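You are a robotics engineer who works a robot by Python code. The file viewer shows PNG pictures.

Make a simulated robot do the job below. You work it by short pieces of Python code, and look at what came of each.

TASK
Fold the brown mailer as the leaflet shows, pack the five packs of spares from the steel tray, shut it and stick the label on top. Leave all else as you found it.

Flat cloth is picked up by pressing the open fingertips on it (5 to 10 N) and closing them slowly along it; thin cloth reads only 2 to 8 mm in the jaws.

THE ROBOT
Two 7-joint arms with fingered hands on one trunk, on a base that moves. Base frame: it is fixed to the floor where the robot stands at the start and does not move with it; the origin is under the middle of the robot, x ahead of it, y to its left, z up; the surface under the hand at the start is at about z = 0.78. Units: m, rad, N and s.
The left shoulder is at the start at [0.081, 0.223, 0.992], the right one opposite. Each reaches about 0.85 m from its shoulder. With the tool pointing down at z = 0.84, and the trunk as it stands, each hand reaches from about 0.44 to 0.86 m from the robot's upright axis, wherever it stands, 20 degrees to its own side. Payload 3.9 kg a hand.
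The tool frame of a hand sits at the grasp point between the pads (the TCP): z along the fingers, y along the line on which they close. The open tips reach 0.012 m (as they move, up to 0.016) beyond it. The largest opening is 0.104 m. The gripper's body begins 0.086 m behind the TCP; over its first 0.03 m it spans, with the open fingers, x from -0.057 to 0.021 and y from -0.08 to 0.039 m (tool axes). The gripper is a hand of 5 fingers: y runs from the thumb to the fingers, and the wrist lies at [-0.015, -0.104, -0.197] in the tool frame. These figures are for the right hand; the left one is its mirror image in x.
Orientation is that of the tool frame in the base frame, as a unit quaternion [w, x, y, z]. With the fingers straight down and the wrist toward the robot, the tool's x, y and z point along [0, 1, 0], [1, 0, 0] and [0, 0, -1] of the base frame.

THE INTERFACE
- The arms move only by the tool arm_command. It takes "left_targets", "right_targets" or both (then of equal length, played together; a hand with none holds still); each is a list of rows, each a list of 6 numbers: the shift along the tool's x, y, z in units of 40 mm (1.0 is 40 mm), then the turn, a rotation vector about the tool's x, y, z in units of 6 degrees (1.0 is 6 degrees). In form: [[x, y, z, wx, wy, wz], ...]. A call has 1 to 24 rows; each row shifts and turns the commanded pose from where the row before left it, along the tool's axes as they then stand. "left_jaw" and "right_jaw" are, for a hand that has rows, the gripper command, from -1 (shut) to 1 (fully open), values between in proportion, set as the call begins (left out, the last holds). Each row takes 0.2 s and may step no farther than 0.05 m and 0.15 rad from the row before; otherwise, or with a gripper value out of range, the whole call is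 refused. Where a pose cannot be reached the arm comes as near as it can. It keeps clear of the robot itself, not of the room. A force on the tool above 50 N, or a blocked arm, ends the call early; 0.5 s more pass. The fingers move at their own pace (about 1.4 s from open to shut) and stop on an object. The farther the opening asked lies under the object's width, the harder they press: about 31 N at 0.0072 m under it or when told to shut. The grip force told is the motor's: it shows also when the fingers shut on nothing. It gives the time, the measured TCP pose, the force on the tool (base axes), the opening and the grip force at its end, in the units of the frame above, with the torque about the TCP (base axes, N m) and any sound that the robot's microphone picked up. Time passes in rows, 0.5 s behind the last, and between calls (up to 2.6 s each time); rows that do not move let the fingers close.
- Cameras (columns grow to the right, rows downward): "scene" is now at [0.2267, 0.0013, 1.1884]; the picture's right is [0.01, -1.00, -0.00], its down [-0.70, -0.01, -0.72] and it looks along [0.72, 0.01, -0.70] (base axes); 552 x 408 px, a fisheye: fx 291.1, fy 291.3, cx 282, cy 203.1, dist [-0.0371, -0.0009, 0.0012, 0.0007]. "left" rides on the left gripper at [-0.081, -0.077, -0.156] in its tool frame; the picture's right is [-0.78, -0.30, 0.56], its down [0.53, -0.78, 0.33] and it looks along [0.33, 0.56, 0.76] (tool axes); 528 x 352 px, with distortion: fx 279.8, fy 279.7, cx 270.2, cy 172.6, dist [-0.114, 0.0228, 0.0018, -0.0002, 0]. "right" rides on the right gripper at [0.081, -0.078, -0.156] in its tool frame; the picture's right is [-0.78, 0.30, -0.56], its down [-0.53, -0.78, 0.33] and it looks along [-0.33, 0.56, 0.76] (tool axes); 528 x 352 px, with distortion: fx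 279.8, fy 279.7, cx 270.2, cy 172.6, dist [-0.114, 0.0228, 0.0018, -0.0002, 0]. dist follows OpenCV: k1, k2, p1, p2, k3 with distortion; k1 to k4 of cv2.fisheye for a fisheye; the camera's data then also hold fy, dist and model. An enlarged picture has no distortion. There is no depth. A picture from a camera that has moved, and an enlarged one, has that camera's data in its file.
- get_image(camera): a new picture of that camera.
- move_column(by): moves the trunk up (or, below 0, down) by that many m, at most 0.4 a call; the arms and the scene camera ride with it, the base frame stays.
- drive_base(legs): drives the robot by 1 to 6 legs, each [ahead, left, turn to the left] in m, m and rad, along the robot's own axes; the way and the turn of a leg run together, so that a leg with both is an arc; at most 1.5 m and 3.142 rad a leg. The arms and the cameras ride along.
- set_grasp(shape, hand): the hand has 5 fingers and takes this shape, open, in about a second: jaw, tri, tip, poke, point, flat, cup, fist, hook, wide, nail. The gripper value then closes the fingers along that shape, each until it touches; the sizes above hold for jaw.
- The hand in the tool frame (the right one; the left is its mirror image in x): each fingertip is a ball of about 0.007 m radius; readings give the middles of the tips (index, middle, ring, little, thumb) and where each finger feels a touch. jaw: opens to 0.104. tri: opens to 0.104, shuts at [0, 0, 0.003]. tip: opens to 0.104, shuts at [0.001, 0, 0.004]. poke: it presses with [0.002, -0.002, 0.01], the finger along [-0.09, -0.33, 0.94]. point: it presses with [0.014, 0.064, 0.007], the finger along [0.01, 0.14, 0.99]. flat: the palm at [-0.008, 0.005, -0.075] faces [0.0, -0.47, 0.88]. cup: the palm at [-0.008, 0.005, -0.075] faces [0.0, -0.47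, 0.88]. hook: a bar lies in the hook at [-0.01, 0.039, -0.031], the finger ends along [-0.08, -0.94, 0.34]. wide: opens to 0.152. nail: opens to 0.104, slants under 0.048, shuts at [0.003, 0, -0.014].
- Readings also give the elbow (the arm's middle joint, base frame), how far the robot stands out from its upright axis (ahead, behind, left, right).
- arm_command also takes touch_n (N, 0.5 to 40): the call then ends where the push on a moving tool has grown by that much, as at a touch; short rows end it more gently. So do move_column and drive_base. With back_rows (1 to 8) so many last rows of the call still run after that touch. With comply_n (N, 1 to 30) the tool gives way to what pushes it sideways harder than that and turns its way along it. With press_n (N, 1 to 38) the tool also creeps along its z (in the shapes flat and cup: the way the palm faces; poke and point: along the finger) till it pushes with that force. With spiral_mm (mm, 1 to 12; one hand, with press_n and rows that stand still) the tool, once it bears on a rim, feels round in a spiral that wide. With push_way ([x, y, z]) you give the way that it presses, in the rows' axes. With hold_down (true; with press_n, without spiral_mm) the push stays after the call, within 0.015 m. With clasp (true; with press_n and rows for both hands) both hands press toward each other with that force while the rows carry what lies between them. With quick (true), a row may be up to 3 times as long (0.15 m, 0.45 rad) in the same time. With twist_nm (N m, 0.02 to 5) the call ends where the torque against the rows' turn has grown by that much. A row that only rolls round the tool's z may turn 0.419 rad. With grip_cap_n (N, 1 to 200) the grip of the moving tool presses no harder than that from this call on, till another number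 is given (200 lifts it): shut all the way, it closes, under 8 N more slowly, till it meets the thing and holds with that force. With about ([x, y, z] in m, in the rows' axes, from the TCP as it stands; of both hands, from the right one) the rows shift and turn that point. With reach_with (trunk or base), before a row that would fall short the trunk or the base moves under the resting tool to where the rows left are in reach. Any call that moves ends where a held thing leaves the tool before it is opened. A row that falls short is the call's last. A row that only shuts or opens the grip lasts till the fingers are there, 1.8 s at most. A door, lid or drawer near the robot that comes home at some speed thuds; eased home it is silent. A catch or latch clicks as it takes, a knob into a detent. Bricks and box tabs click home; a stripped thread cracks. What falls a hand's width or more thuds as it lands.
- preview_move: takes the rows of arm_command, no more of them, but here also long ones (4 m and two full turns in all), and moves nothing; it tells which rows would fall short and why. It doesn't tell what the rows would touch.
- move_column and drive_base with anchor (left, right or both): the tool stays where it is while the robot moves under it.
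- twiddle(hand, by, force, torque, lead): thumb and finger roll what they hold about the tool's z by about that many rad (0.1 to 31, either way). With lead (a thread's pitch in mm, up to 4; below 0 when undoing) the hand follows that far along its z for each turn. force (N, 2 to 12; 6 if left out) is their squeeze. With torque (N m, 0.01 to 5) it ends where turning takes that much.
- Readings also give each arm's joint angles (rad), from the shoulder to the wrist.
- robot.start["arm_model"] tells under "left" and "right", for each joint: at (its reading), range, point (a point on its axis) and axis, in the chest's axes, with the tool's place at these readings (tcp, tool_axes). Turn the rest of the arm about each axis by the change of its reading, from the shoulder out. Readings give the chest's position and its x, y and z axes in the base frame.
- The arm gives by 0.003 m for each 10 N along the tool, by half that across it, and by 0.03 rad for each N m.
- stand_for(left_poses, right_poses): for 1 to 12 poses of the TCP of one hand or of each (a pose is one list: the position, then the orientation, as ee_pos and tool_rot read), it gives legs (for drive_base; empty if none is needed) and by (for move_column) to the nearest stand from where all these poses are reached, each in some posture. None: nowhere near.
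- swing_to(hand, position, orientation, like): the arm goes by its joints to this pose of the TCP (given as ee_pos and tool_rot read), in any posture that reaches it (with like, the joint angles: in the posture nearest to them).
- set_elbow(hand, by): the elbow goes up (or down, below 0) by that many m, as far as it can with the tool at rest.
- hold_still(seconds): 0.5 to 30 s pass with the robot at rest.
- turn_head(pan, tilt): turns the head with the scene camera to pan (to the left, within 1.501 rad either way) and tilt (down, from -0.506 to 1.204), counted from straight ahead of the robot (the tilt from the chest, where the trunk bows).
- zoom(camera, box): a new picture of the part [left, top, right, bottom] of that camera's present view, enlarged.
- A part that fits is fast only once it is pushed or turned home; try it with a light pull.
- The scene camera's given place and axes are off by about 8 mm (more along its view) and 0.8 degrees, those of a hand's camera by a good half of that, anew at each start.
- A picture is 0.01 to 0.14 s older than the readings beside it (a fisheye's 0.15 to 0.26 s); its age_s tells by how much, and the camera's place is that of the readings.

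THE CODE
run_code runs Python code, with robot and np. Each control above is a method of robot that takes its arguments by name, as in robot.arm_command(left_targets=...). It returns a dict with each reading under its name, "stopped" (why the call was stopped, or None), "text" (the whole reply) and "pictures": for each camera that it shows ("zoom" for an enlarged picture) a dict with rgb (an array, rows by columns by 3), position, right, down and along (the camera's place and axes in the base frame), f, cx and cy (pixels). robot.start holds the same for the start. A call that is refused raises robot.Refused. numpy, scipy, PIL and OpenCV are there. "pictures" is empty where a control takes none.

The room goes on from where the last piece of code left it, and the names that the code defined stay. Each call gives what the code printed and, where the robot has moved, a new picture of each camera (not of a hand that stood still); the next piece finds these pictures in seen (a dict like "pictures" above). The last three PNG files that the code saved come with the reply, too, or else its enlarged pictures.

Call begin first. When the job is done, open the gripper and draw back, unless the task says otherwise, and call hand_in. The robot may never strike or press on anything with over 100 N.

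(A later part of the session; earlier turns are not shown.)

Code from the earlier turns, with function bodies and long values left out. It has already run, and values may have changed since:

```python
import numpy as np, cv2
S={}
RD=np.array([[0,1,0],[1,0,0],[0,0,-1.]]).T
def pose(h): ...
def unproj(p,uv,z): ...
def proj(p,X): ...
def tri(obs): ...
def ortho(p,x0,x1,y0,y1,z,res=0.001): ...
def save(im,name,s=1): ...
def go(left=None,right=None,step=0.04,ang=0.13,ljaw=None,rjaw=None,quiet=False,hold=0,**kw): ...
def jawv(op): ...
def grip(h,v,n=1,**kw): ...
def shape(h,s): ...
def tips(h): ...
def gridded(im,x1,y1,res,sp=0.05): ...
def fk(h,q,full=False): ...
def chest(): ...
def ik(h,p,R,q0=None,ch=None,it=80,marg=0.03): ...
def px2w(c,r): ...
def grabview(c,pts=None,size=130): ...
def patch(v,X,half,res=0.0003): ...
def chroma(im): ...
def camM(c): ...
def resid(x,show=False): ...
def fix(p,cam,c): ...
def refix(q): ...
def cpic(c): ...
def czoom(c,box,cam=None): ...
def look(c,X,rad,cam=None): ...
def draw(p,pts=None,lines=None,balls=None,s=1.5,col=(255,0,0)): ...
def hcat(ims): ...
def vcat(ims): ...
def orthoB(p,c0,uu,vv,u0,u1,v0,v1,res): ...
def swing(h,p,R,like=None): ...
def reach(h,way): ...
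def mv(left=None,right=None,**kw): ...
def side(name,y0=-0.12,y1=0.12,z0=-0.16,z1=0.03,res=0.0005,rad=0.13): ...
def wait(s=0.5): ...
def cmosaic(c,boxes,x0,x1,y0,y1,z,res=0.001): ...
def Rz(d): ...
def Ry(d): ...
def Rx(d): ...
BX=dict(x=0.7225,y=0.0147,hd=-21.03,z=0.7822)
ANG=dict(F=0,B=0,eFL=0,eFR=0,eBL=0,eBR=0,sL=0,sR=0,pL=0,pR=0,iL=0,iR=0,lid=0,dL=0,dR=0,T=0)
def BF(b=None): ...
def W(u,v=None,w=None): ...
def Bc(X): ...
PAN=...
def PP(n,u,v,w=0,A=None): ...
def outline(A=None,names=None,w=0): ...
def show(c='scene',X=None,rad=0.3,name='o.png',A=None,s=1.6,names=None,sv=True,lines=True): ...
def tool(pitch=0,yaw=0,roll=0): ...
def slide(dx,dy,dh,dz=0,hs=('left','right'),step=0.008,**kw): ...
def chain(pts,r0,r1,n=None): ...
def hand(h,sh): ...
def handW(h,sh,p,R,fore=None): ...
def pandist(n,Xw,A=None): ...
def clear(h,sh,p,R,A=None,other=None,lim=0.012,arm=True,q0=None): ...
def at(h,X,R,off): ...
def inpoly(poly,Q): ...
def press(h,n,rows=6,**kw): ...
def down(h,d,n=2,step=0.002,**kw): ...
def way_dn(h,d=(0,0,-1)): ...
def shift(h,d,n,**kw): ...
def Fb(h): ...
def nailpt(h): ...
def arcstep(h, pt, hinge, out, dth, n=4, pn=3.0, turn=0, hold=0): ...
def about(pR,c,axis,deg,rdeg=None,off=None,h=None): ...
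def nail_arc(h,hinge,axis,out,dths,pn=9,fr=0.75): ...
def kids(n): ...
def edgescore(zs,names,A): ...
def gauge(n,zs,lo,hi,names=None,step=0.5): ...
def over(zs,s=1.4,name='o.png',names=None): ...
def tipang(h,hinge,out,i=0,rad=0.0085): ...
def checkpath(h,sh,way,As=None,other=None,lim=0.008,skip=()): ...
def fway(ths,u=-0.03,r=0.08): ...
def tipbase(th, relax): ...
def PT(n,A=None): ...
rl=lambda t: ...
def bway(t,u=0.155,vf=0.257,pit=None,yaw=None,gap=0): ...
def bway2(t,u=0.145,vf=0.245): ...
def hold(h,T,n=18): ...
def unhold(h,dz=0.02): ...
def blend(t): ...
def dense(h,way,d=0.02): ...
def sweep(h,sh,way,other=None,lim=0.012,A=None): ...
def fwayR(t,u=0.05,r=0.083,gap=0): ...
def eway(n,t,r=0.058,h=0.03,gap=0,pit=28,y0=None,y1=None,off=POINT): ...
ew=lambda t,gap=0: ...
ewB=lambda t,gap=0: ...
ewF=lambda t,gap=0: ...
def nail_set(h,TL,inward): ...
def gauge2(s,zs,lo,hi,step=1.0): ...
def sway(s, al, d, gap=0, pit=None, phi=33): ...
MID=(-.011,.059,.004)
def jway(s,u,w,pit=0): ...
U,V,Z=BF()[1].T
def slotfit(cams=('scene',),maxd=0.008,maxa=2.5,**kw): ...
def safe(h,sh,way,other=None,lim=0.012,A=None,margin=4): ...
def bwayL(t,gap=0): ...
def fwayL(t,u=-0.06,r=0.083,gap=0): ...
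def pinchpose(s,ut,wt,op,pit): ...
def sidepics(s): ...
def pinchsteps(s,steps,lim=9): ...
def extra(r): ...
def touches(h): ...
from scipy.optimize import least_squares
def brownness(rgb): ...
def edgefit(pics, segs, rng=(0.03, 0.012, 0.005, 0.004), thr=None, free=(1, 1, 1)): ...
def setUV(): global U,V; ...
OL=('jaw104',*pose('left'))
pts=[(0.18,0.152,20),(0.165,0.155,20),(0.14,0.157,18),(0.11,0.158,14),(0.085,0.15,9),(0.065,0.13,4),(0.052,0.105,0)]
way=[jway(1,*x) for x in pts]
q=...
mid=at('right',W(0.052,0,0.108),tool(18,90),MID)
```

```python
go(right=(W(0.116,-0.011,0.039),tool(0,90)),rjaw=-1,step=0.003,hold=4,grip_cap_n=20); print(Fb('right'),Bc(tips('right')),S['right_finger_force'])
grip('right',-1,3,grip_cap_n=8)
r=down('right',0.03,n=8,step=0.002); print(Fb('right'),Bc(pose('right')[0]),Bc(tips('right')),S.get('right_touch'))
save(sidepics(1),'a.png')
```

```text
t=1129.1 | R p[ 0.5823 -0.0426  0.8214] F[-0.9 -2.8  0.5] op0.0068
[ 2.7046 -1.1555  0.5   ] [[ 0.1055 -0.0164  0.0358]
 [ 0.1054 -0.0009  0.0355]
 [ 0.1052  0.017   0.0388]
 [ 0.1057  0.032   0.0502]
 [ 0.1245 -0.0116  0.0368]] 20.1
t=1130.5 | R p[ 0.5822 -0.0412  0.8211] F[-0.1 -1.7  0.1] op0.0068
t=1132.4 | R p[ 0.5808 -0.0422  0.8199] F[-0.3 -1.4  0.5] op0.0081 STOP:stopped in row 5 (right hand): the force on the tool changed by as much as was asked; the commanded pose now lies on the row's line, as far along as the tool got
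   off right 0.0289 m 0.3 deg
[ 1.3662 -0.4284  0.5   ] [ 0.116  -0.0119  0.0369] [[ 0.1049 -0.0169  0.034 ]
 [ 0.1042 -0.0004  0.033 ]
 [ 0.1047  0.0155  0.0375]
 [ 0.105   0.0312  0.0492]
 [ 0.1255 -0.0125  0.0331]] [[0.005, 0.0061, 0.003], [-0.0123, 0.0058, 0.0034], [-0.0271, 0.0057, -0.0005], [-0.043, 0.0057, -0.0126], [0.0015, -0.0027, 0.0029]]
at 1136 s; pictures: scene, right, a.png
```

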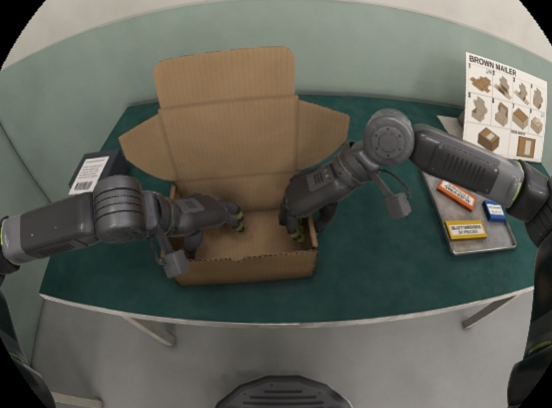

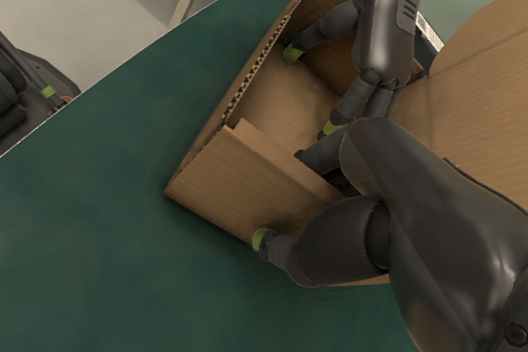

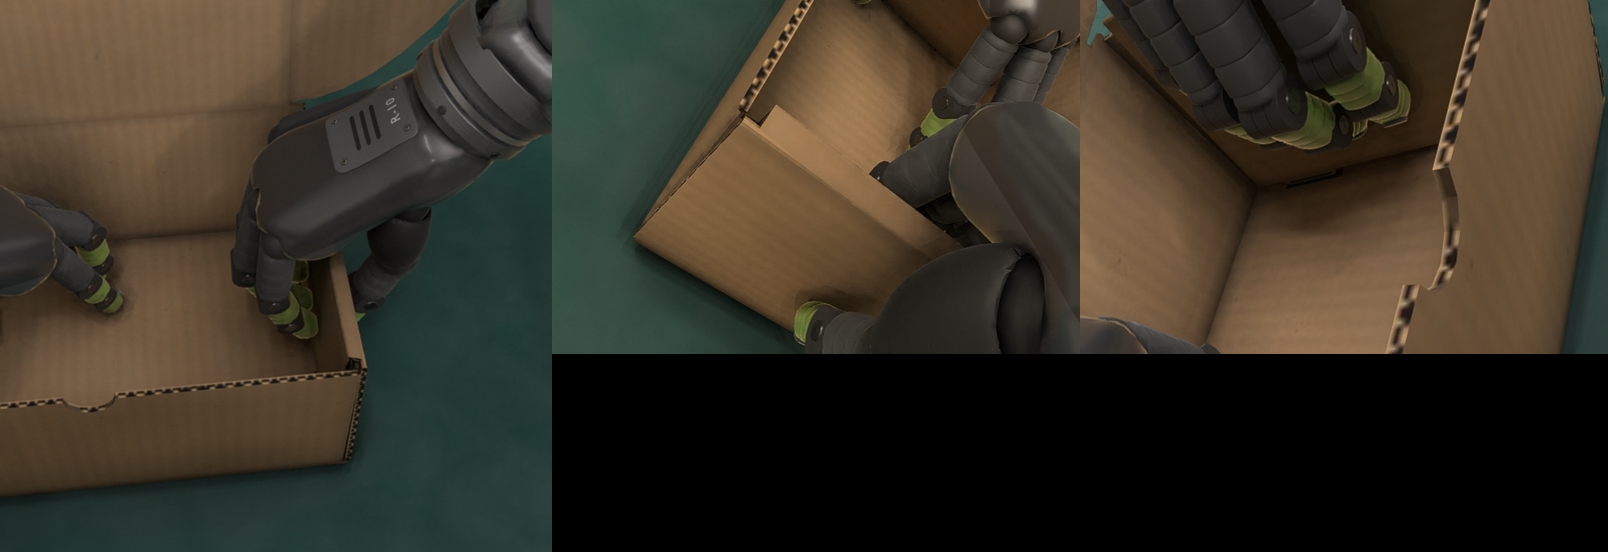

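```python
r=down('right',0.020,n=20,step=0.002); print(Fb('right'),Bc(pose('right')[0]),S.get('right_touch'))
r=press('right',20,rows=10,push_way=way_dn('right')); print(Fb('right'),Bc(pose('right')[0]),r.get('heard'))
save(sidepics(1),'a.png')
```

```text
t=1140.1 | R p[ 0.5824 -0.0417  0.8046] F[-0.7 -2.7  8.8] op0.0069
   off right 0.0050 m 0.3 deg
[ 2.6235 -0.9471  8.8   ] [ 0.1157 -0.0102  0.0216] [[0.0063, 0.0061, 0.0029], [-0.012, 0.0062, 0.0037], [-0.0271, 0.0061, -0.0006], [-0.0422, 0.0053, -0.0118], [0.0001, -0.0031, 0.0027]]
t=1142.6 | R p[ 0.5816 -0.0397  0.7971] F[ 0.1 -3.4 18.5] op0.0078
[ 3.3946 -0.2154 18.5   ] [ 0.1136 -0.0108  0.0141] None
at 1146 s; pictures: scene, right, a.png
```

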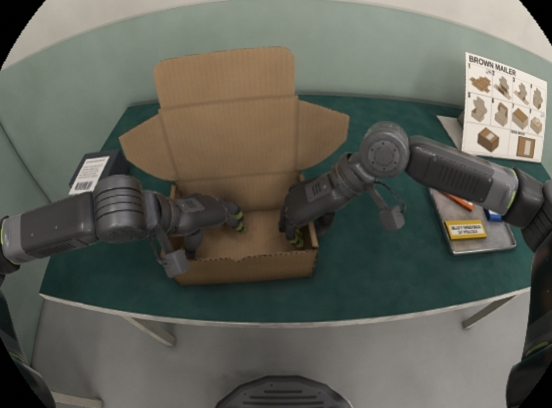

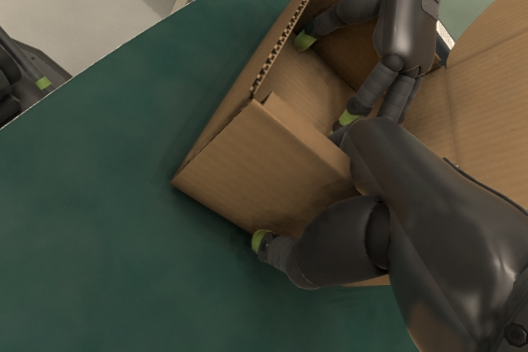

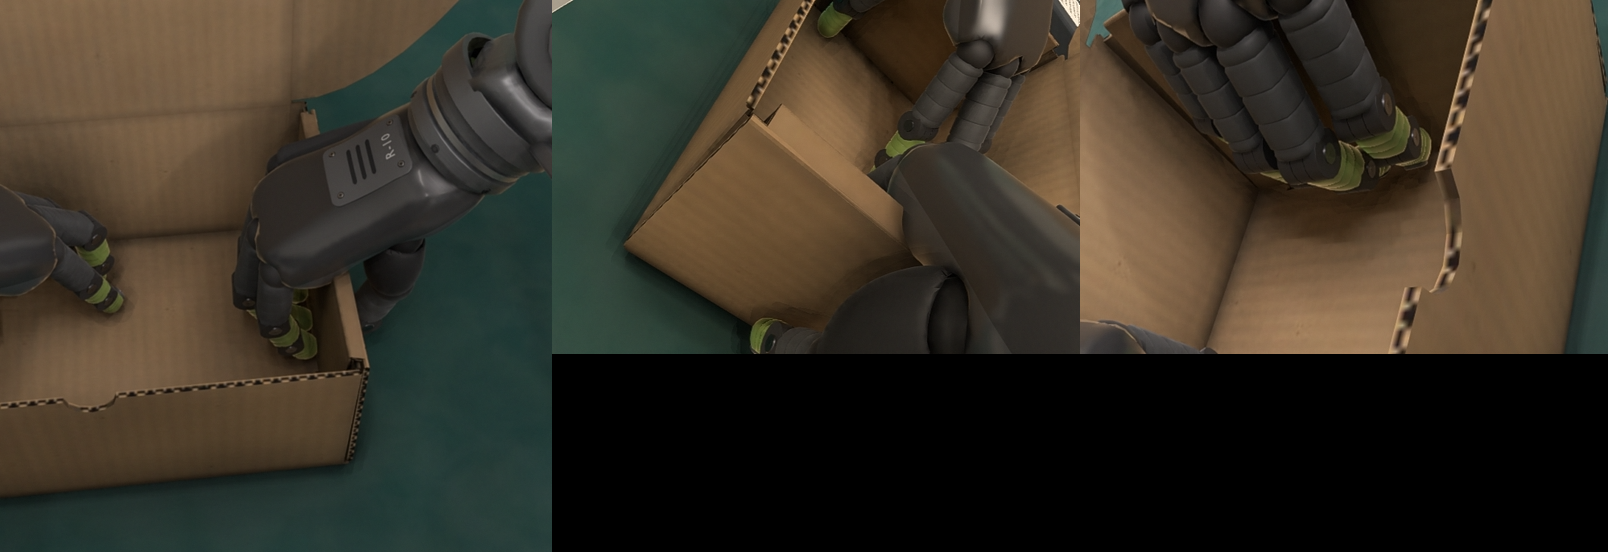

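```python
r=press('right',30,rows=10,push_way=way_dn('right')); print(Fb('right'),Bc(pose('right')[0]),Bc(tips('right')),S.get('right_touch'))
print(r['text'][-300:])
```

```text
t=1150.2 | R p[ 0.5829 -0.0398  0.7942] F[-1.3 -3.4 28.5] op0.0078 heard:click, click
   >> heard: click, click
[ 3.265  -1.6094 28.5   ] [ 0.1138 -0.0095  0.0112] [[ 0.1041 -0.0159  0.0078]
 [ 0.1037  0.0014  0.009 ]
 [ 0.1029  0.0172  0.0123]
 [ 0.1027  0.033   0.0248]
 [ 0.1242 -0.0103  0.0078]] [[0.0059, 0.0038, 0.0023], [-0.0106, 0.004, 0.0029], [-0.0277, 0.0041, -0.0004], [-0.0436, 0.0037, -0.0131], [0.001, -0.0048, 0.0027]]
l left (down, up): [-0.157, 0.235]
robot x, y, heading: [0.131, 0.0015, 0.002]
stands out: [0.525, 0.432, 0.552, 0.474]
chest position: [0.1549, 0.0006, 1.0364]
chest axes: [[0.9811, -0.0015, -0.1933], [0.0016, 1.0, 0.0002], [0.1933, -0.0005, 0.9811]]
head pan, tilt: [0.0, 0.681]
heard: click, click
at 1151 s; pictures: scene
```

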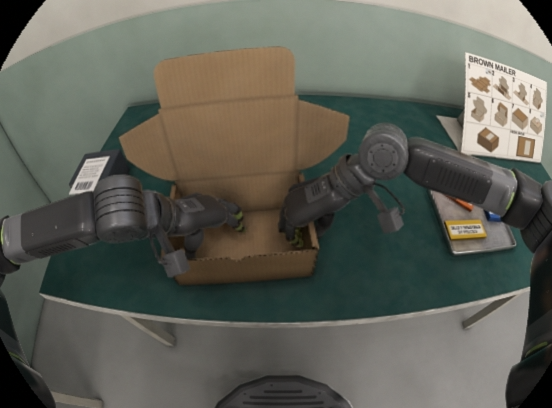

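```python
p,R=pose('right')
go(right=(p+Z*0.008,None),step=0.003,hold=2,quiet=True)
grip('right',jawv(0.030),4)
p,R=pose('right'); go(right=(p+Z*0.05,None),step=0.008,quiet=True); print(Fb('right'))
go(right=(p+Z*0.14,None),step=0.015,hold=1); print(Fb('right'))
ANG.update(sR=90,pR=90,iR=90)
unhold('left',0.015)
T=(W(-0.03,-0.015,0.03),tool(0.8,-60)); go(left=T,step=0.01,quiet=True); print(Fb('left'))
go(left=(T[0]+Z*0.11,T[1]),step=0.02,hold=1)
mv(left=(W(-0.20,-0.04,0.17),tool(5,-70)),right=(W(0.20,-0.04,0.17),tool(5,70)),hold=1)
zs=[look('scene',W(0,0,0.05),0.17),look('right',W(-0.05,0,0.03),0.12),look('left',W(0.05,0,0.03),0.12)]
save(hcat([z['rgb'] for z in zs]),'a.png',1.2)
over(zs,s=1.2)
```

```text
t=1156.7 | R p[ 0.5829 -0.0394  0.7971] F[-0.7  1.3  2.3] op0.0279
[-0.0903  0.1088 -0.8   ]
t=1160.9 | R p[ 0.5839 -0.0391  0.9379] F[ 0.5 -0.3  0.1] op0.0279
[0.345  0.4701 0.1   ]
[-0.389   0.1366  0.3   ]
t=1164.7 | L p[0.5639 0.1016 0.9222] F[ 1.4 -0.1  0.1] op0.1038
t=1167.1 | L p[0.523  0.2711 0.9538] F[0.3 0.7 0.5] op0.1038 | R p[ 0.5601 -0.1279  0.9529] F[0.8 0.  1.1] op0.0279
at 1167 s; pictures: scene, right, left, a.png
```

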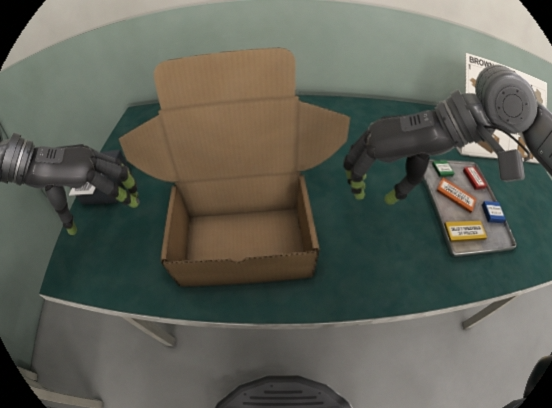

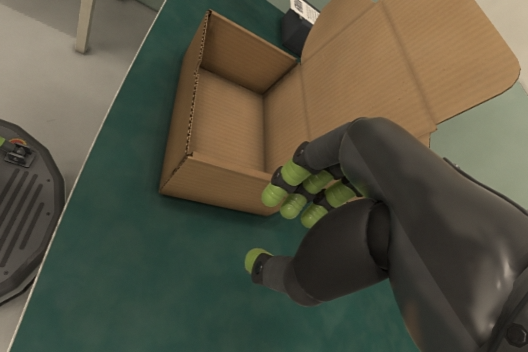

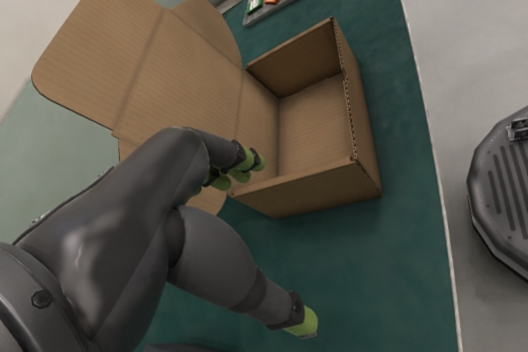

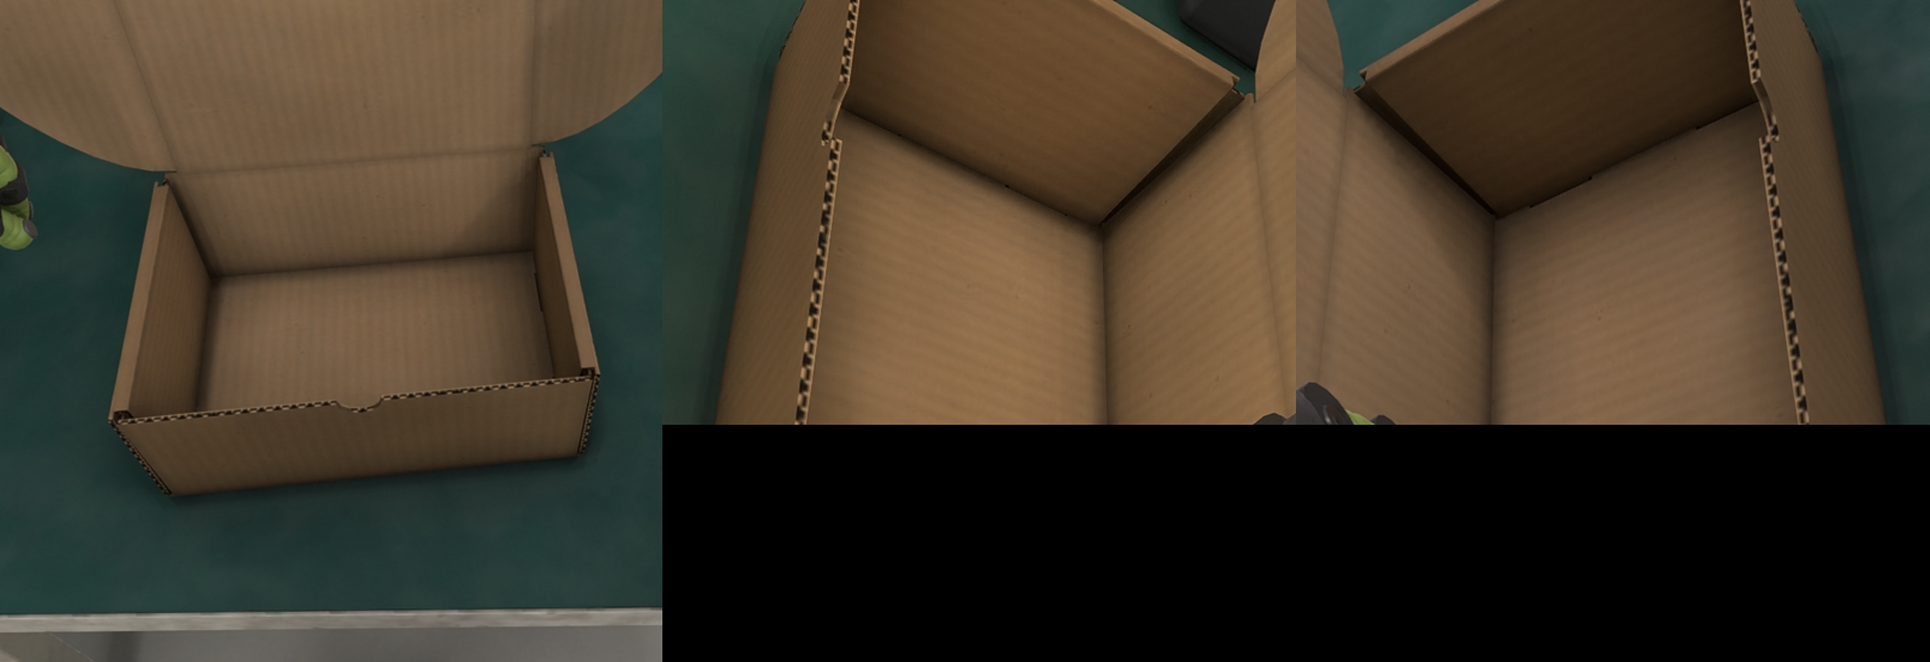

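```python
BX0=dict(BX)
def toolb(pitch=0,yaw=0,roll=0): return Rz(yaw)@Ry(-pitch)@Rx(roll)@RD
C=np.array([0.69,-0.45,0.80])
views=[]
z=look('scene',C,0.19); views.append(z)
mv(right=(np.array([0.60,-0.30,0.98]),toolb(5,20)),rjaw=1,hold=2)
mv(right=(np.array([0.62,-0.42,0.95]),toolb(0,0)),hold=2)
cam=cpic('right'); print(cam['position'],proj(cam,C))
z=look('right',C,0.19,cam); views.append(z)
save(hcat([v['rgb'] for v in views]),'a.png',1.5)
```

```text
t=1169.4 | R p[ 0.6008 -0.3012  0.9809] F[ 0.3 -0.5 -0.3] op0.1029
t=1171.7 | R p[ 0.6188 -0.4191  0.9498] F[0.7 0.5 0. ] op0.1029
[ 0.5429 -0.3412  1.0981] [[239.0166 208.7622]]
at 1172 s; pictures: scene, right, a.png
```

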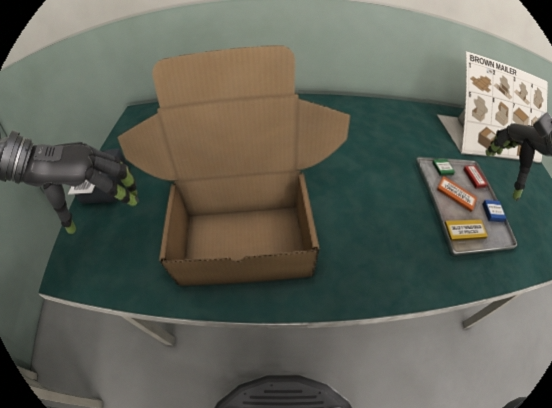

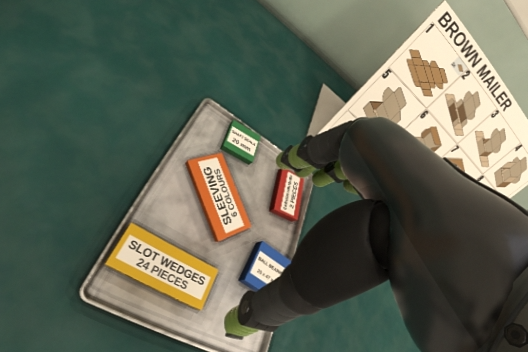

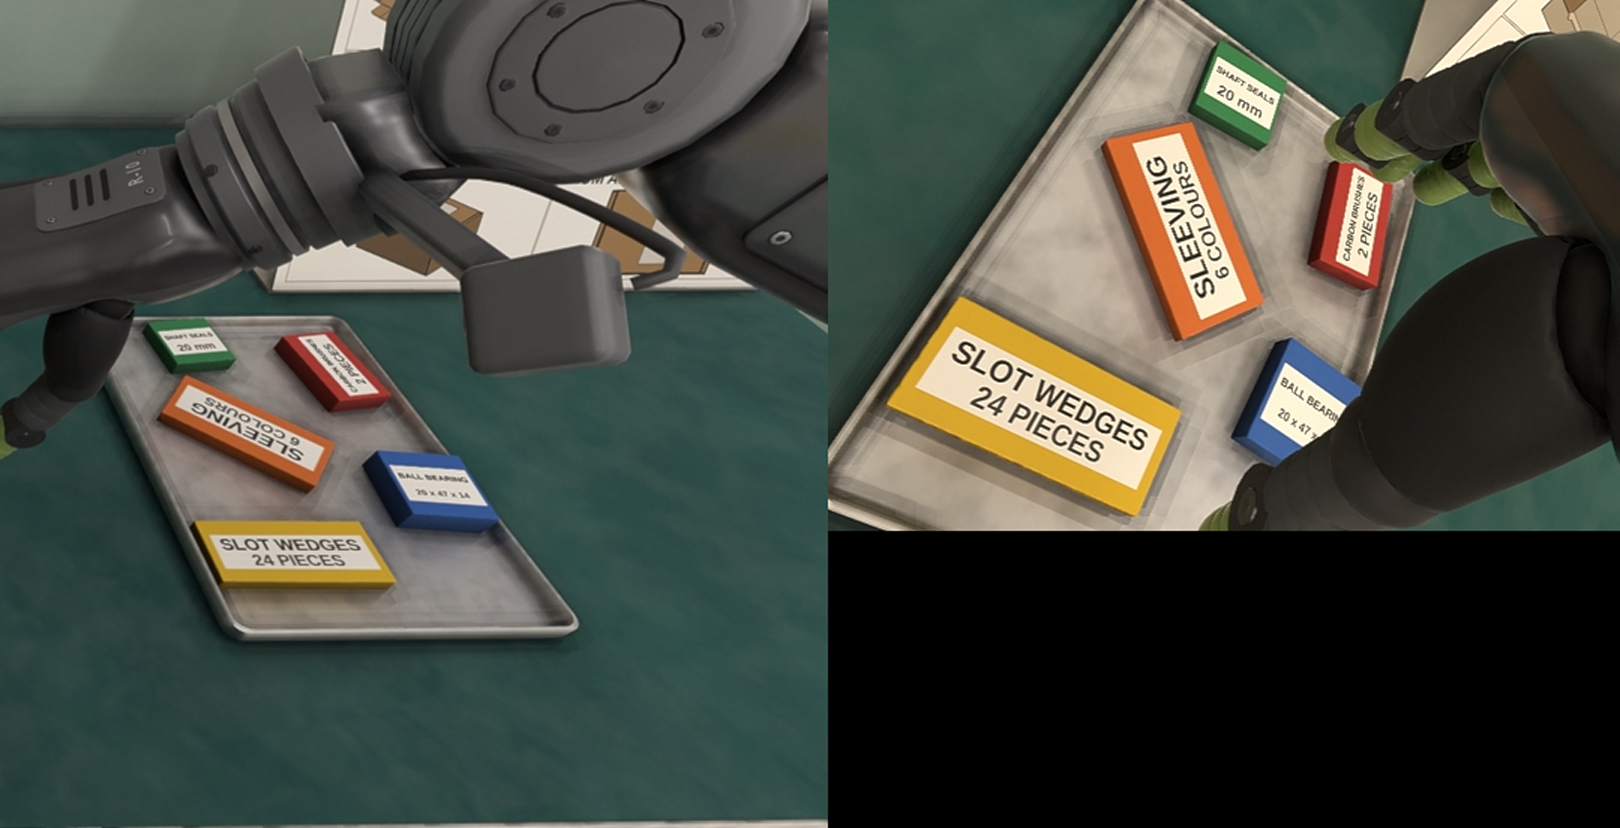

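```python
mv(right=(np.array([0.62,-0.50,0.95]),toolb(0,-12)),hold=2)
views.append(look('right',C,0.19))
mv(right=(np.array([0.70,-0.46,0.95]),toolb(0,-35)),hold=2)
views.append(look('right',C,0.19))
views.append(look('scene',C,0.19))
save(hcat([v['rgb'] for v in views[2:]]),'a.png',1.2)
```

```text
t=1172.9 | R p[ 0.6202 -0.5012  0.9506] F[-0.6 -0.7 -0.2] op0.1029
t=1174.4 | R p[ 0.6999 -0.4599  0.948 ] F[-0.6  0.  -0.7] op0.1029
at 1174 s; pictures: scene, right, a.png
```

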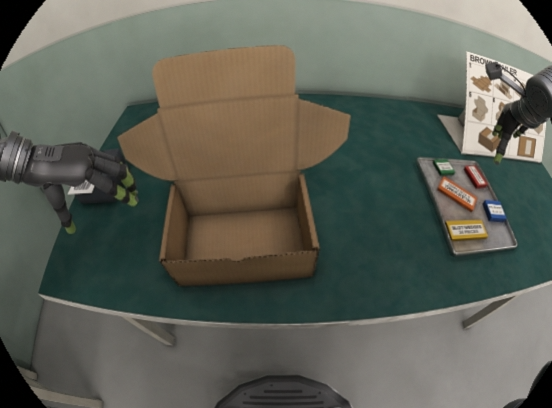

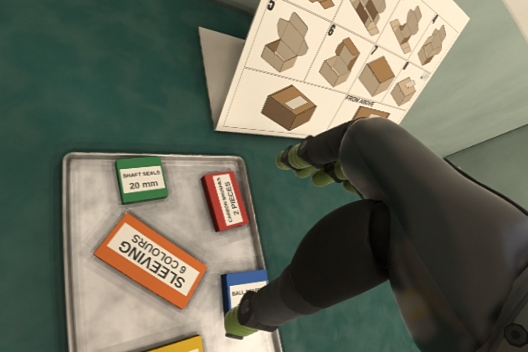

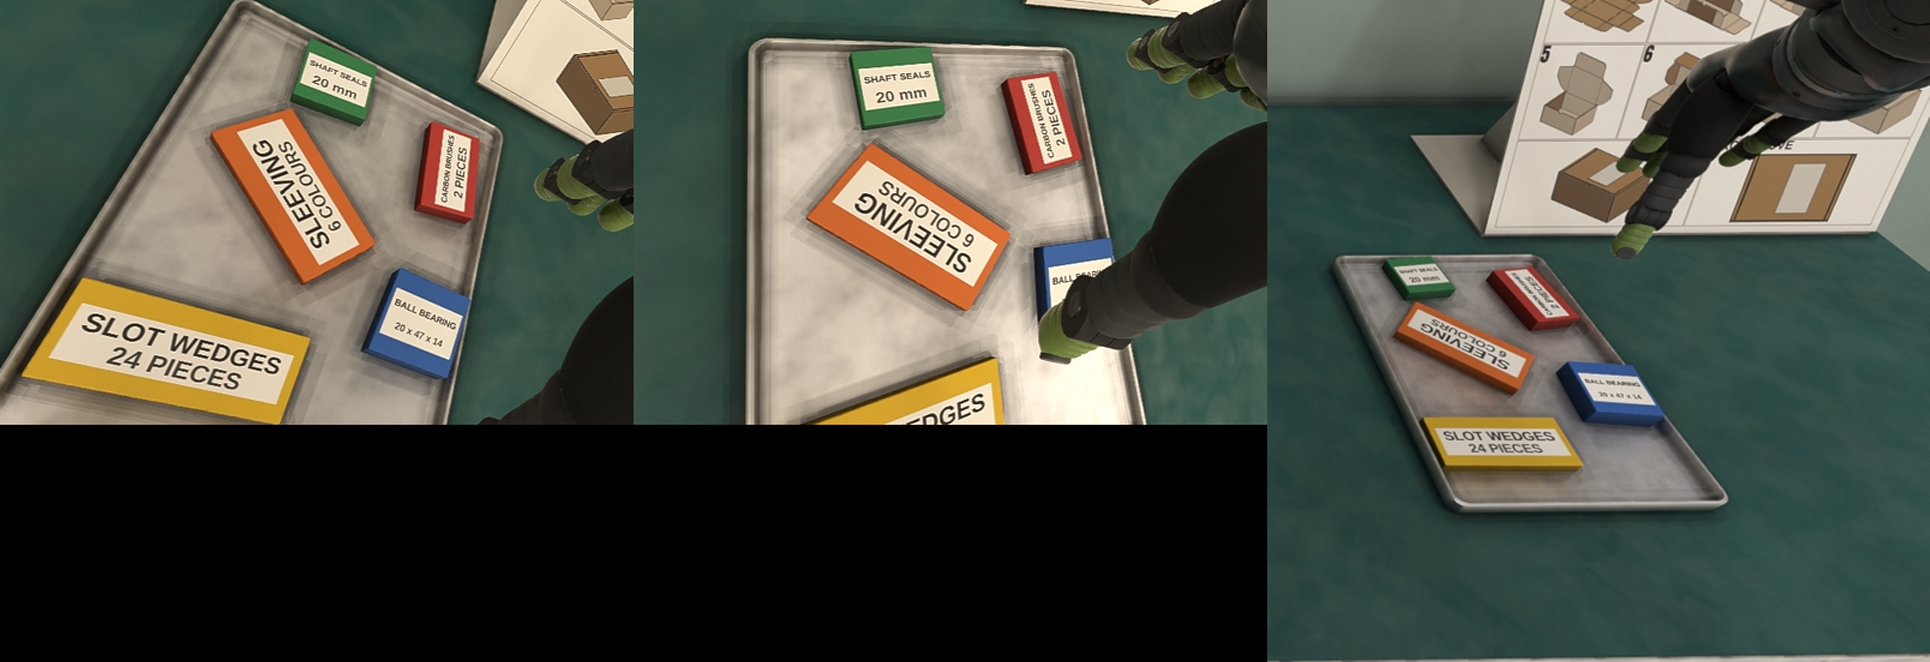

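```python
HUE={'yellow':(17,32),'orange':(6,16),'red':(-8,5),'green':(58,77),'blue':(100,120)}
def pmask(rgb,n):
    hsv=cv2.cvtColor(np.ascontiguousarray(rgb),cv2.COLOR_RGB2HSV).astype(int); h=hsv[...,0]; h=np.where(h>160,h-180,h)
    lo,hi=HUE[n]; return ((h>=lo)&(h<=hi)&(hsv[...,1]>(150 if n in('yellow','orange','red') else 125))&(hsv[...,2]>25)).astype(np.uint8)
def cuboid(P):
    x,y,a,L,Wd,H,z0=P; R=Rz(a)
    return np.array([[x,y,z0]+R@np.array([i*L/2,j*Wd/2,k*H]) for k in (0,1) for i,j in ((-1,-1),(1,-1),(1,1),(-1,1))])
def cubl(P):
    c=cuboid(P); return [c[[0,1,2,3,0]],c[[4,5,6,7,4]]]+[c[[i,i+4]] for i in range(4)]
def hullpts(v,n,P):
    m=cv2.morphologyEx(pmask(v['rgb'],n),cv2.MORPH_OPEN,np.ones((2,2),np.uint8))
    uv=proj(v,cuboid(P)); roi=np.zeros_like(m); cv2.fillConvexPoly(roi,cv2.convexHull(uv.astype(np.int32)),1); roi=cv2.dilate(roi,np.ones((31,31),np.uint8))
    m=pmask(v['rgb'],n)&cv2.dilate(m,np.ones((3,3),np.uint8))&roi
    k,lab,st,_=cv2.connectedComponentsWithStats(m); m=np.isin(lab,[i for i in range(1,k) if st[i,4]>60])
    ys,xs=np.nonzero(m)
    if len(xs)<50: return None
    return cv2.convexHull(np.c_[xs,ys].astype(np.float32)).reshape(-1,2)
DIRS=np.array([[np.cos(t),np.sin(t)] for t in np.linspace(0,2*np.pi,48,endpoint=False)])
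def packfit(n,P,vs,free=(1,1,1,1,1,1,0)):
    P=np.array(P,float); free=np.array(free,bool)
    for it in range(2):
        obs=[(v,hullpts(v,n,P)) for v in vs]; obs=[(v,(h@DIRS.T).max(0)+0.3) for v,h in obs if h is not None]
        def res(x):
            Q=P.copy(); Q[free]=x
            return np.concatenate([((proj(v,cuboid(Q))@DIRS.T).max(0)-s)*np.linalg.norm(Q[[0,1,6]]-v['position'])/v['f']*1000 for v,s in obs])
        r=least_squares(res,P[free],loss='soft_l1',f_scale=0.7,x_scale=np.array([.001,.001,1,.001,.001,.001,.001])[free]); P[free]=r.x
    print(n,np.round(P,4),'mad %.2f'%np.median(abs(r.fun)),len(obs)); return P
PK={'yellow':[0.59,-0.41,90,0.11,0.048,0.012,0.782],'orange':[0.70,-0.42,30,0.10,0.05,0.012,0.782],'blue':[0.64,-0.515,0,0.05,0.05,0.018,0.782],'red':[0.76,-0.51,0,0.06,0.03,0.018,0.782],'green':[0.785,-0.42,0,0.045,0.045,0.014,0.782]}
use={'yellow':[0,1,4],'orange':[0,1,2,3,4],'blue':[0,2,4],'red':[0,2,3,4],'green':[0,1,2,3,4]}
for n in PK:
    vs=[views[i] for i in use[n]]; h=hullpts(vs[-1],n,PK[n]); 
    v=views[2]; h=hullpts(v,n,PK[n]); X=unproj(v,h,0.795)[:,:2]; (cx,cy),(a,b),an=cv2.minAreaRect(X.astype(np.float32))
    if a<b: a,b,an=b,a,an+90
    PK[n]=packfit(n,[cx,cy,an,a,b,0.014,0.782],vs)
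    packfit(n,PK[n],vs,free=(1,1,1,1,1,1,1))
save(hcat([draw(v,lines=sum([cubl(P) for P in PK.values()],[]),s=1.5) for v in views[2:]]),'a.png')
```

```text
yellow [ 0.5937 -0.4051 89.0759  0.1048  0.0446  0.01    0.782 ] mad 0.68 3
yellow [ 0.5926 -0.4034 89.4506  0.1057  0.0452  0.0055  0.7875] mad 0.32 3
orange [ 0.6967 -0.421  48.9487  0.1021  0.047   0.012   0.782 ] mad 0.68 5
orange [ 0.6961 -0.4206 48.6046  0.102   0.0491  0.0065  0.7872] mad 0.51 5
blue [ 0.6419 -0.5214 83.7241  0.0509  0.0514  0.0179  0.782 ] mad 0.66 3
blue [ 0.641  -0.52   83.7486  0.0513  0.0513  0.0169  0.784 ] mad 0.67 3
red [ 0.7564 -0.5135  7.5837  0.0677  0.0383  0.0153  0.782 ] mad 0.79 4
red [ 0.7546 -0.5113  7.0345  0.0676  0.04    0.0115  0.787 ] mad 0.39 4
Traceback (most recent call last):
  File "code131", line 32, in <module>
    v=views[2]; h=hullpts(v,n,PK[n]); X=unproj(v,h,0.795)[:,:2]; (cx,cy),(a,b),an=cv2.minAreaRect(X.astype(np.float32))
                                        ~~~~~~^^^^^^^^^^^
ValueError: cannot reshape array of size 1 into shape (1,2)
at 1174 s; pictures: none, as the robot has not moved
```

View /workdir/runs/start0/a.png

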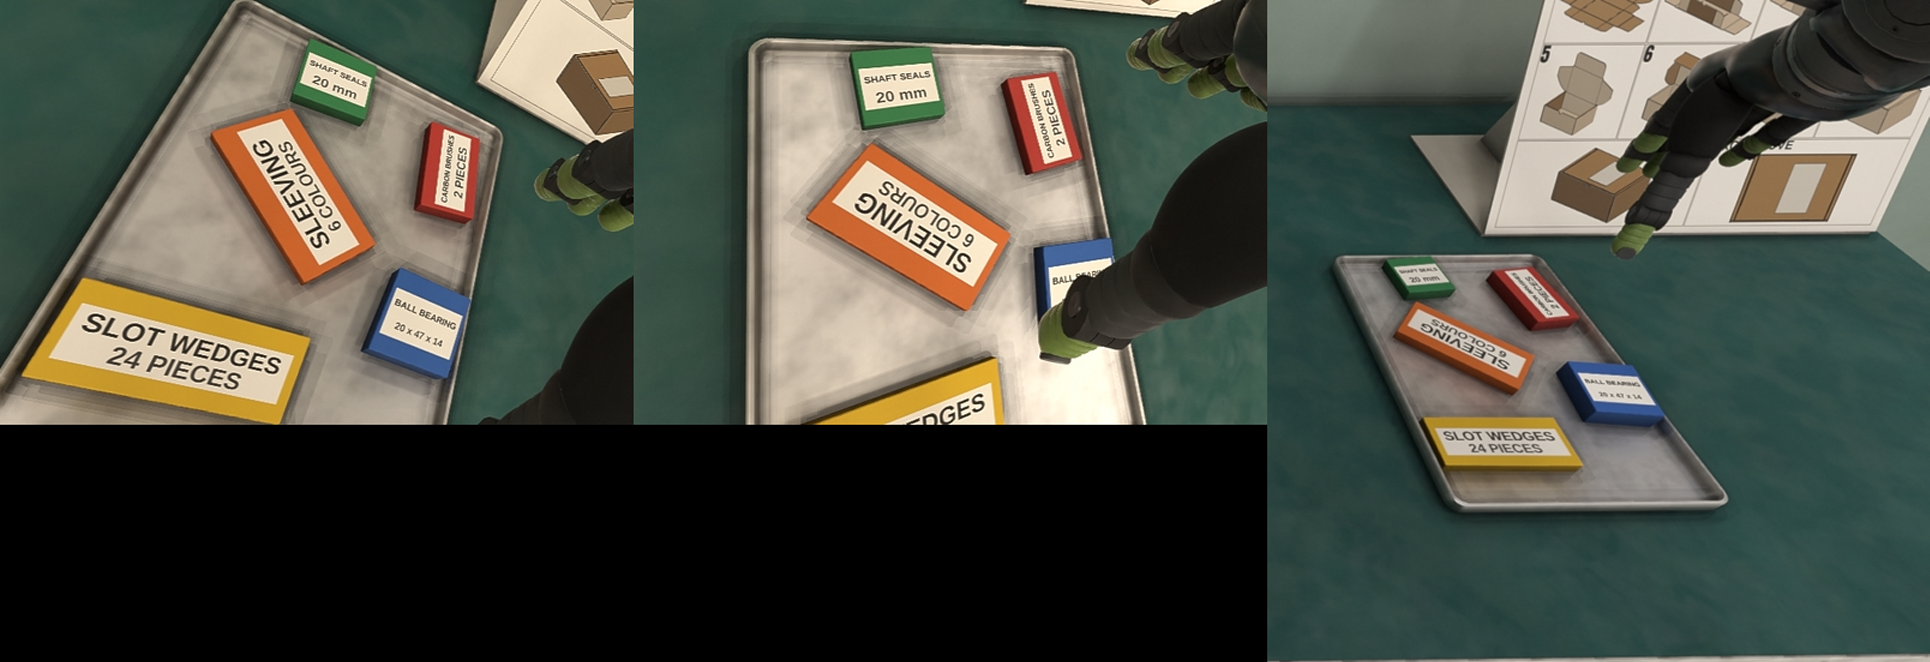

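```python
for v in views:
    hsv=cv2.cvtColor(np.ascontiguousarray(v['rgb']),cv2.COLOR_RGB2HSV)
    uv=proj(v,[[0.765,-0.42,0.795],[0.80,-0.42,0.795],[0.7,-0.3,0.78]]).astype(int)
    print([hsv[b,a] for a,b in uv if 0<=b<hsv.shape[0] and 0<=a<hsv.shape[1]])
hsv=cv2.cvtColor(np.ascontiguousarray(views[3]['rgb']),cv2.COLOR_RGB2HSV); print(hsv[48,220],hsv[92,220],hsv[103,220],hsv[70,180])
HUE['green']=(55,82)
_pm=pmask
def pmask(rgb,n):
    hsv=cv2.cvtColor(np.ascontiguousarray(rgb),cv2.COLOR_RGB2HSV).astype(int); h=hsv[...,0]; h=np.where(h>160,h-180,h)
    lo,hi=HUE[n]; return ((h>=lo)&(h<=hi)&(hsv[...,1]>(150 if n in('yellow','orange','red') else 115))&(hsv[...,2]>25)).astype(np.uint8)
save(hcat([v['rgb']*pmask(v['rgb'],'green')[...,None] for v in views[1:]]),'a.png')
```

```text
[array([ 68, 124, 109], dtype=uint8), array([ 64,  93, 104], dtype=uint8), array([84, 94, 68], dtype=uint8)]
[array([ 64, 122, 132], dtype=uint8), array([ 59, 107, 121], dtype=uint8), array([77, 86, 83], dtype=uint8)]
[array([ 63, 120, 119], dtype=uint8), array([ 59, 115, 104], dtype=uint8), array([77, 87, 79], dtype=uint8)]
[array([ 62, 115, 122], dtype=uint8), array([ 64, 118, 121], dtype=uint8), array([74, 59, 82], dtype=uint8)]
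[array([ 68, 129, 103], dtype=uint8), array([ 66, 115,  93], dtype=uint8), array([84, 94, 65], dtype=uint8)]
[ 63 116 123] [ 63 119 122] [50 86 65] [ 19  38 126]
at 1174 s; pictures: none, as the robot has not moved
```

View /workdir/runs/start0/a.png

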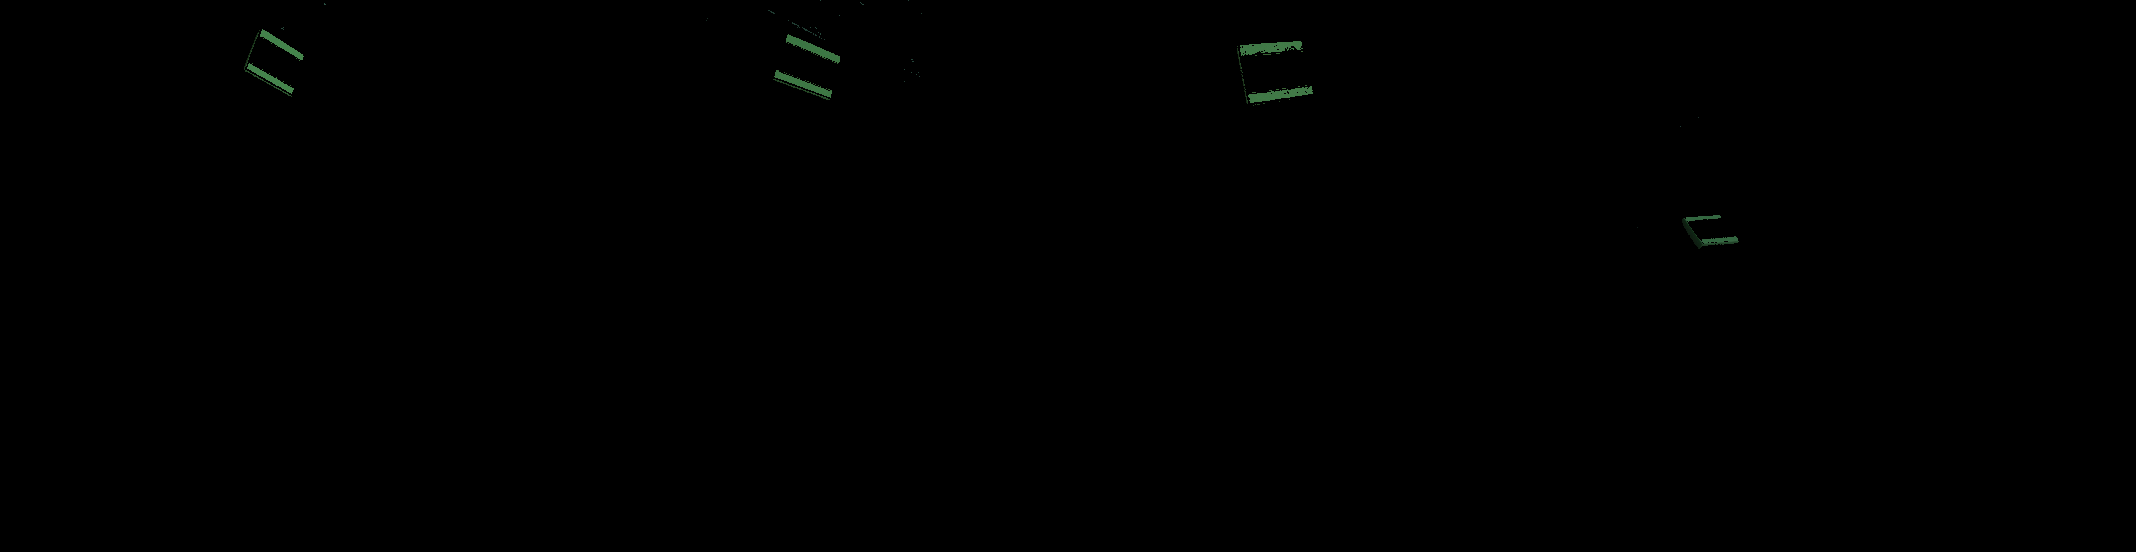

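```python
HUE['green']=(45,72)
SAT={'yellow':115,'orange':115,'red':110,'green':70,'blue':80}
def pmask(rgb,n):
    hsv=cv2.cvtColor(np.ascontiguousarray(rgb),cv2.COLOR_RGB2HSV).astype(int); h=hsv[...,0]; h=np.where(h>160,h-180,h)
    lo,hi=HUE[n]; return ((h>=lo)&(h<=hi)&(hsv[...,1]>SAT[n])&(hsv[...,2]>25)).astype(np.uint8)
PK['green']=[0.783,-0.42,0,0.045,0.045,0.014,0.782]
for n in PK:
    vs=[views[i] for i in use[n]]
    PK[n]=packfit(n,PK[n],vs); packfit(n,PK[n],vs,free=(1,1,1,1,1,1,1))
# tray corners from views 3 and 4 / 2
save(hcat([draw(v,lines=sum([cubl(P) for P in PK.values()],[]),s=1.5) for v in views[2:]]),'a.png')
```

```text
yellow [ 0.5935 -0.4048 88.9192  0.1046  0.0454  0.0114  0.782 ] mad 0.72 3
yellow [ 0.5926 -0.4033 89.2575  0.1054  0.0459  0.0075  0.7869] mad 0.29 3
orange [ 0.6968 -0.421  48.9515  0.1028  0.0477  0.0127  0.782 ] mad 0.78 5
orange [ 0.6963 -0.4207 48.6063  0.1026  0.0496  0.0074  0.7869] mad 0.55 5
blue [ 0.6407 -0.521  83.3766  0.0509  0.0539  0.0181  0.782 ] mad 1.03 3
blue [ 0.6396 -0.5189 83.2918  0.0521  0.0534  0.0158  0.7856] mad 0.55 3
red [ 0.756  -0.5137  8.0437  0.0682  0.0388  0.0168  0.782 ] mad 0.76 4
red [ 0.7545 -0.5119  7.4026  0.0682  0.0405  0.0134  0.7863] mad 0.37 4
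green [ 0.7862 -0.4166  5.9425  0.045   0.0463  0.0136  0.782 ] mad 0.70 5
green [ 0.7842 -0.4157  5.5117  0.0471  0.0459  0.009   0.7876] mad 0.53 5
at 1174 s; pictures: none, as the robot has not moved
```

View /workdir/runs/start0/a.png

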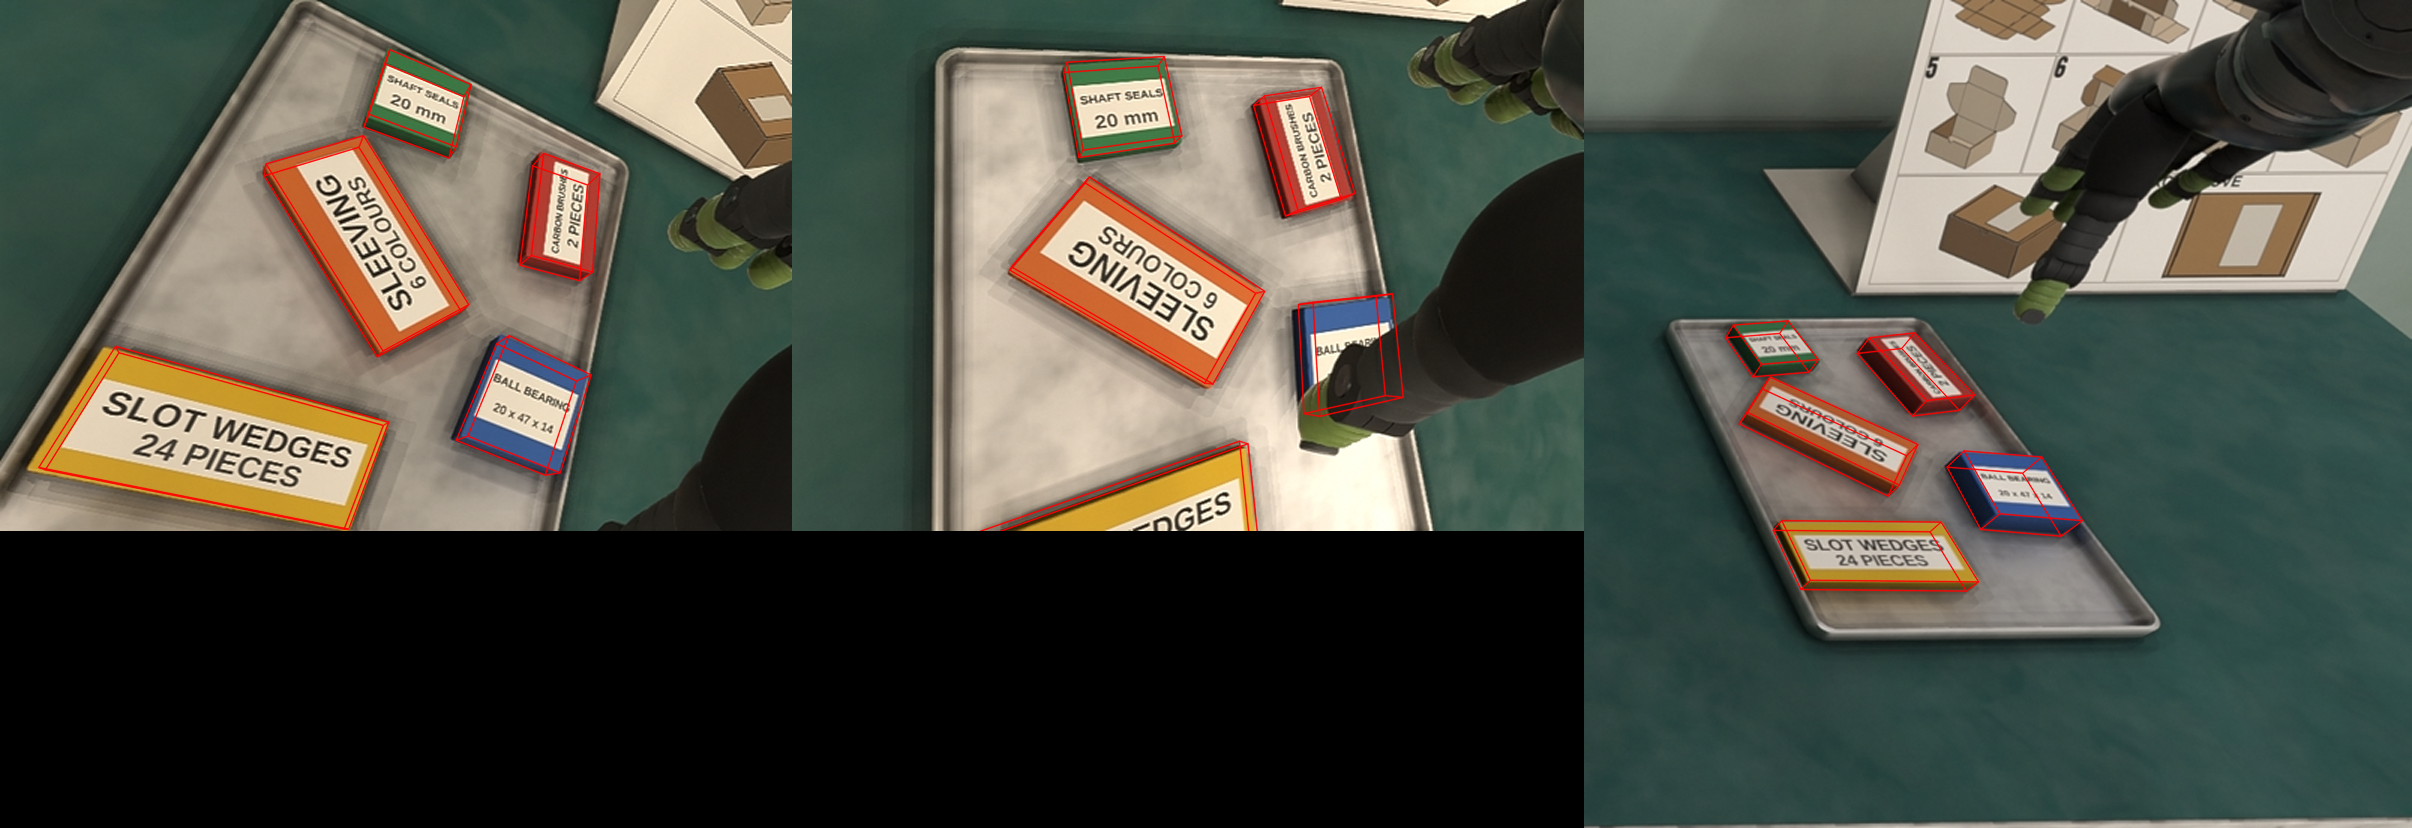

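```python
c3=[np.array([945-792,53])/1.5,np.array([1338-792,62])/1.5]; c4=[np.array([1670-1584,322])/1.5,np.array([1921-1584,320])/1.5]; c2=[np.array([295,2])/1.5,np.array([627,163])/1.5]
for a,b,c in zip(c3,c4,c2): print(tri([(views[3],a),(views[4],b),(views[2],c)]))
print(unproj(views[4],np.array([[1822-1584,630],[2157-1584,622]])/1.5,0.794))
ims=[]
for i in (2,3,4):
    im=ortho(views[i],0.52,0.86,-0.58,-0.32,0.794,0.0005); ims.append(gridded(im,0.52,0.86,-0.58,-0.32,0.0005) if 1 else im)
save(hcat(ims),'a.png')
print(PAN['dR'],PAN['T'],PAN['lid'])
```

```text
(array([ 0.8089, -0.343 ,  0.7941]), [0.0013057462875057187, 0.001575665397090595, 0.0020362034362985757])
(array([ 0.8117, -0.5466,  0.7951]), [0.0007997449405101498, 0.0006821775019425349, 0.0014178556932716757])
[[ 0.5366 -0.344   0.794 ]
 [ 0.5403 -0.5482  0.794 ]]
Traceback (most recent call last):
  File "code134", line 6, in <module>
    im=ortho(views[i],0.52,0.86,-0.58,-0.32,0.794,0.0005); ims.append(gridded(im,0.52,0.86,-0.58,-0.32,0.0005) if 1 else im)
                                                                      ~~~~~~~^^^^^^^^^^^^^^^^^^^^^^^^^^^^^^^^^
TypeError: gridded() takes from 4 to 5 positional arguments but 6 were given
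at 1174 s; pictures: none, as the robot has not moved
```

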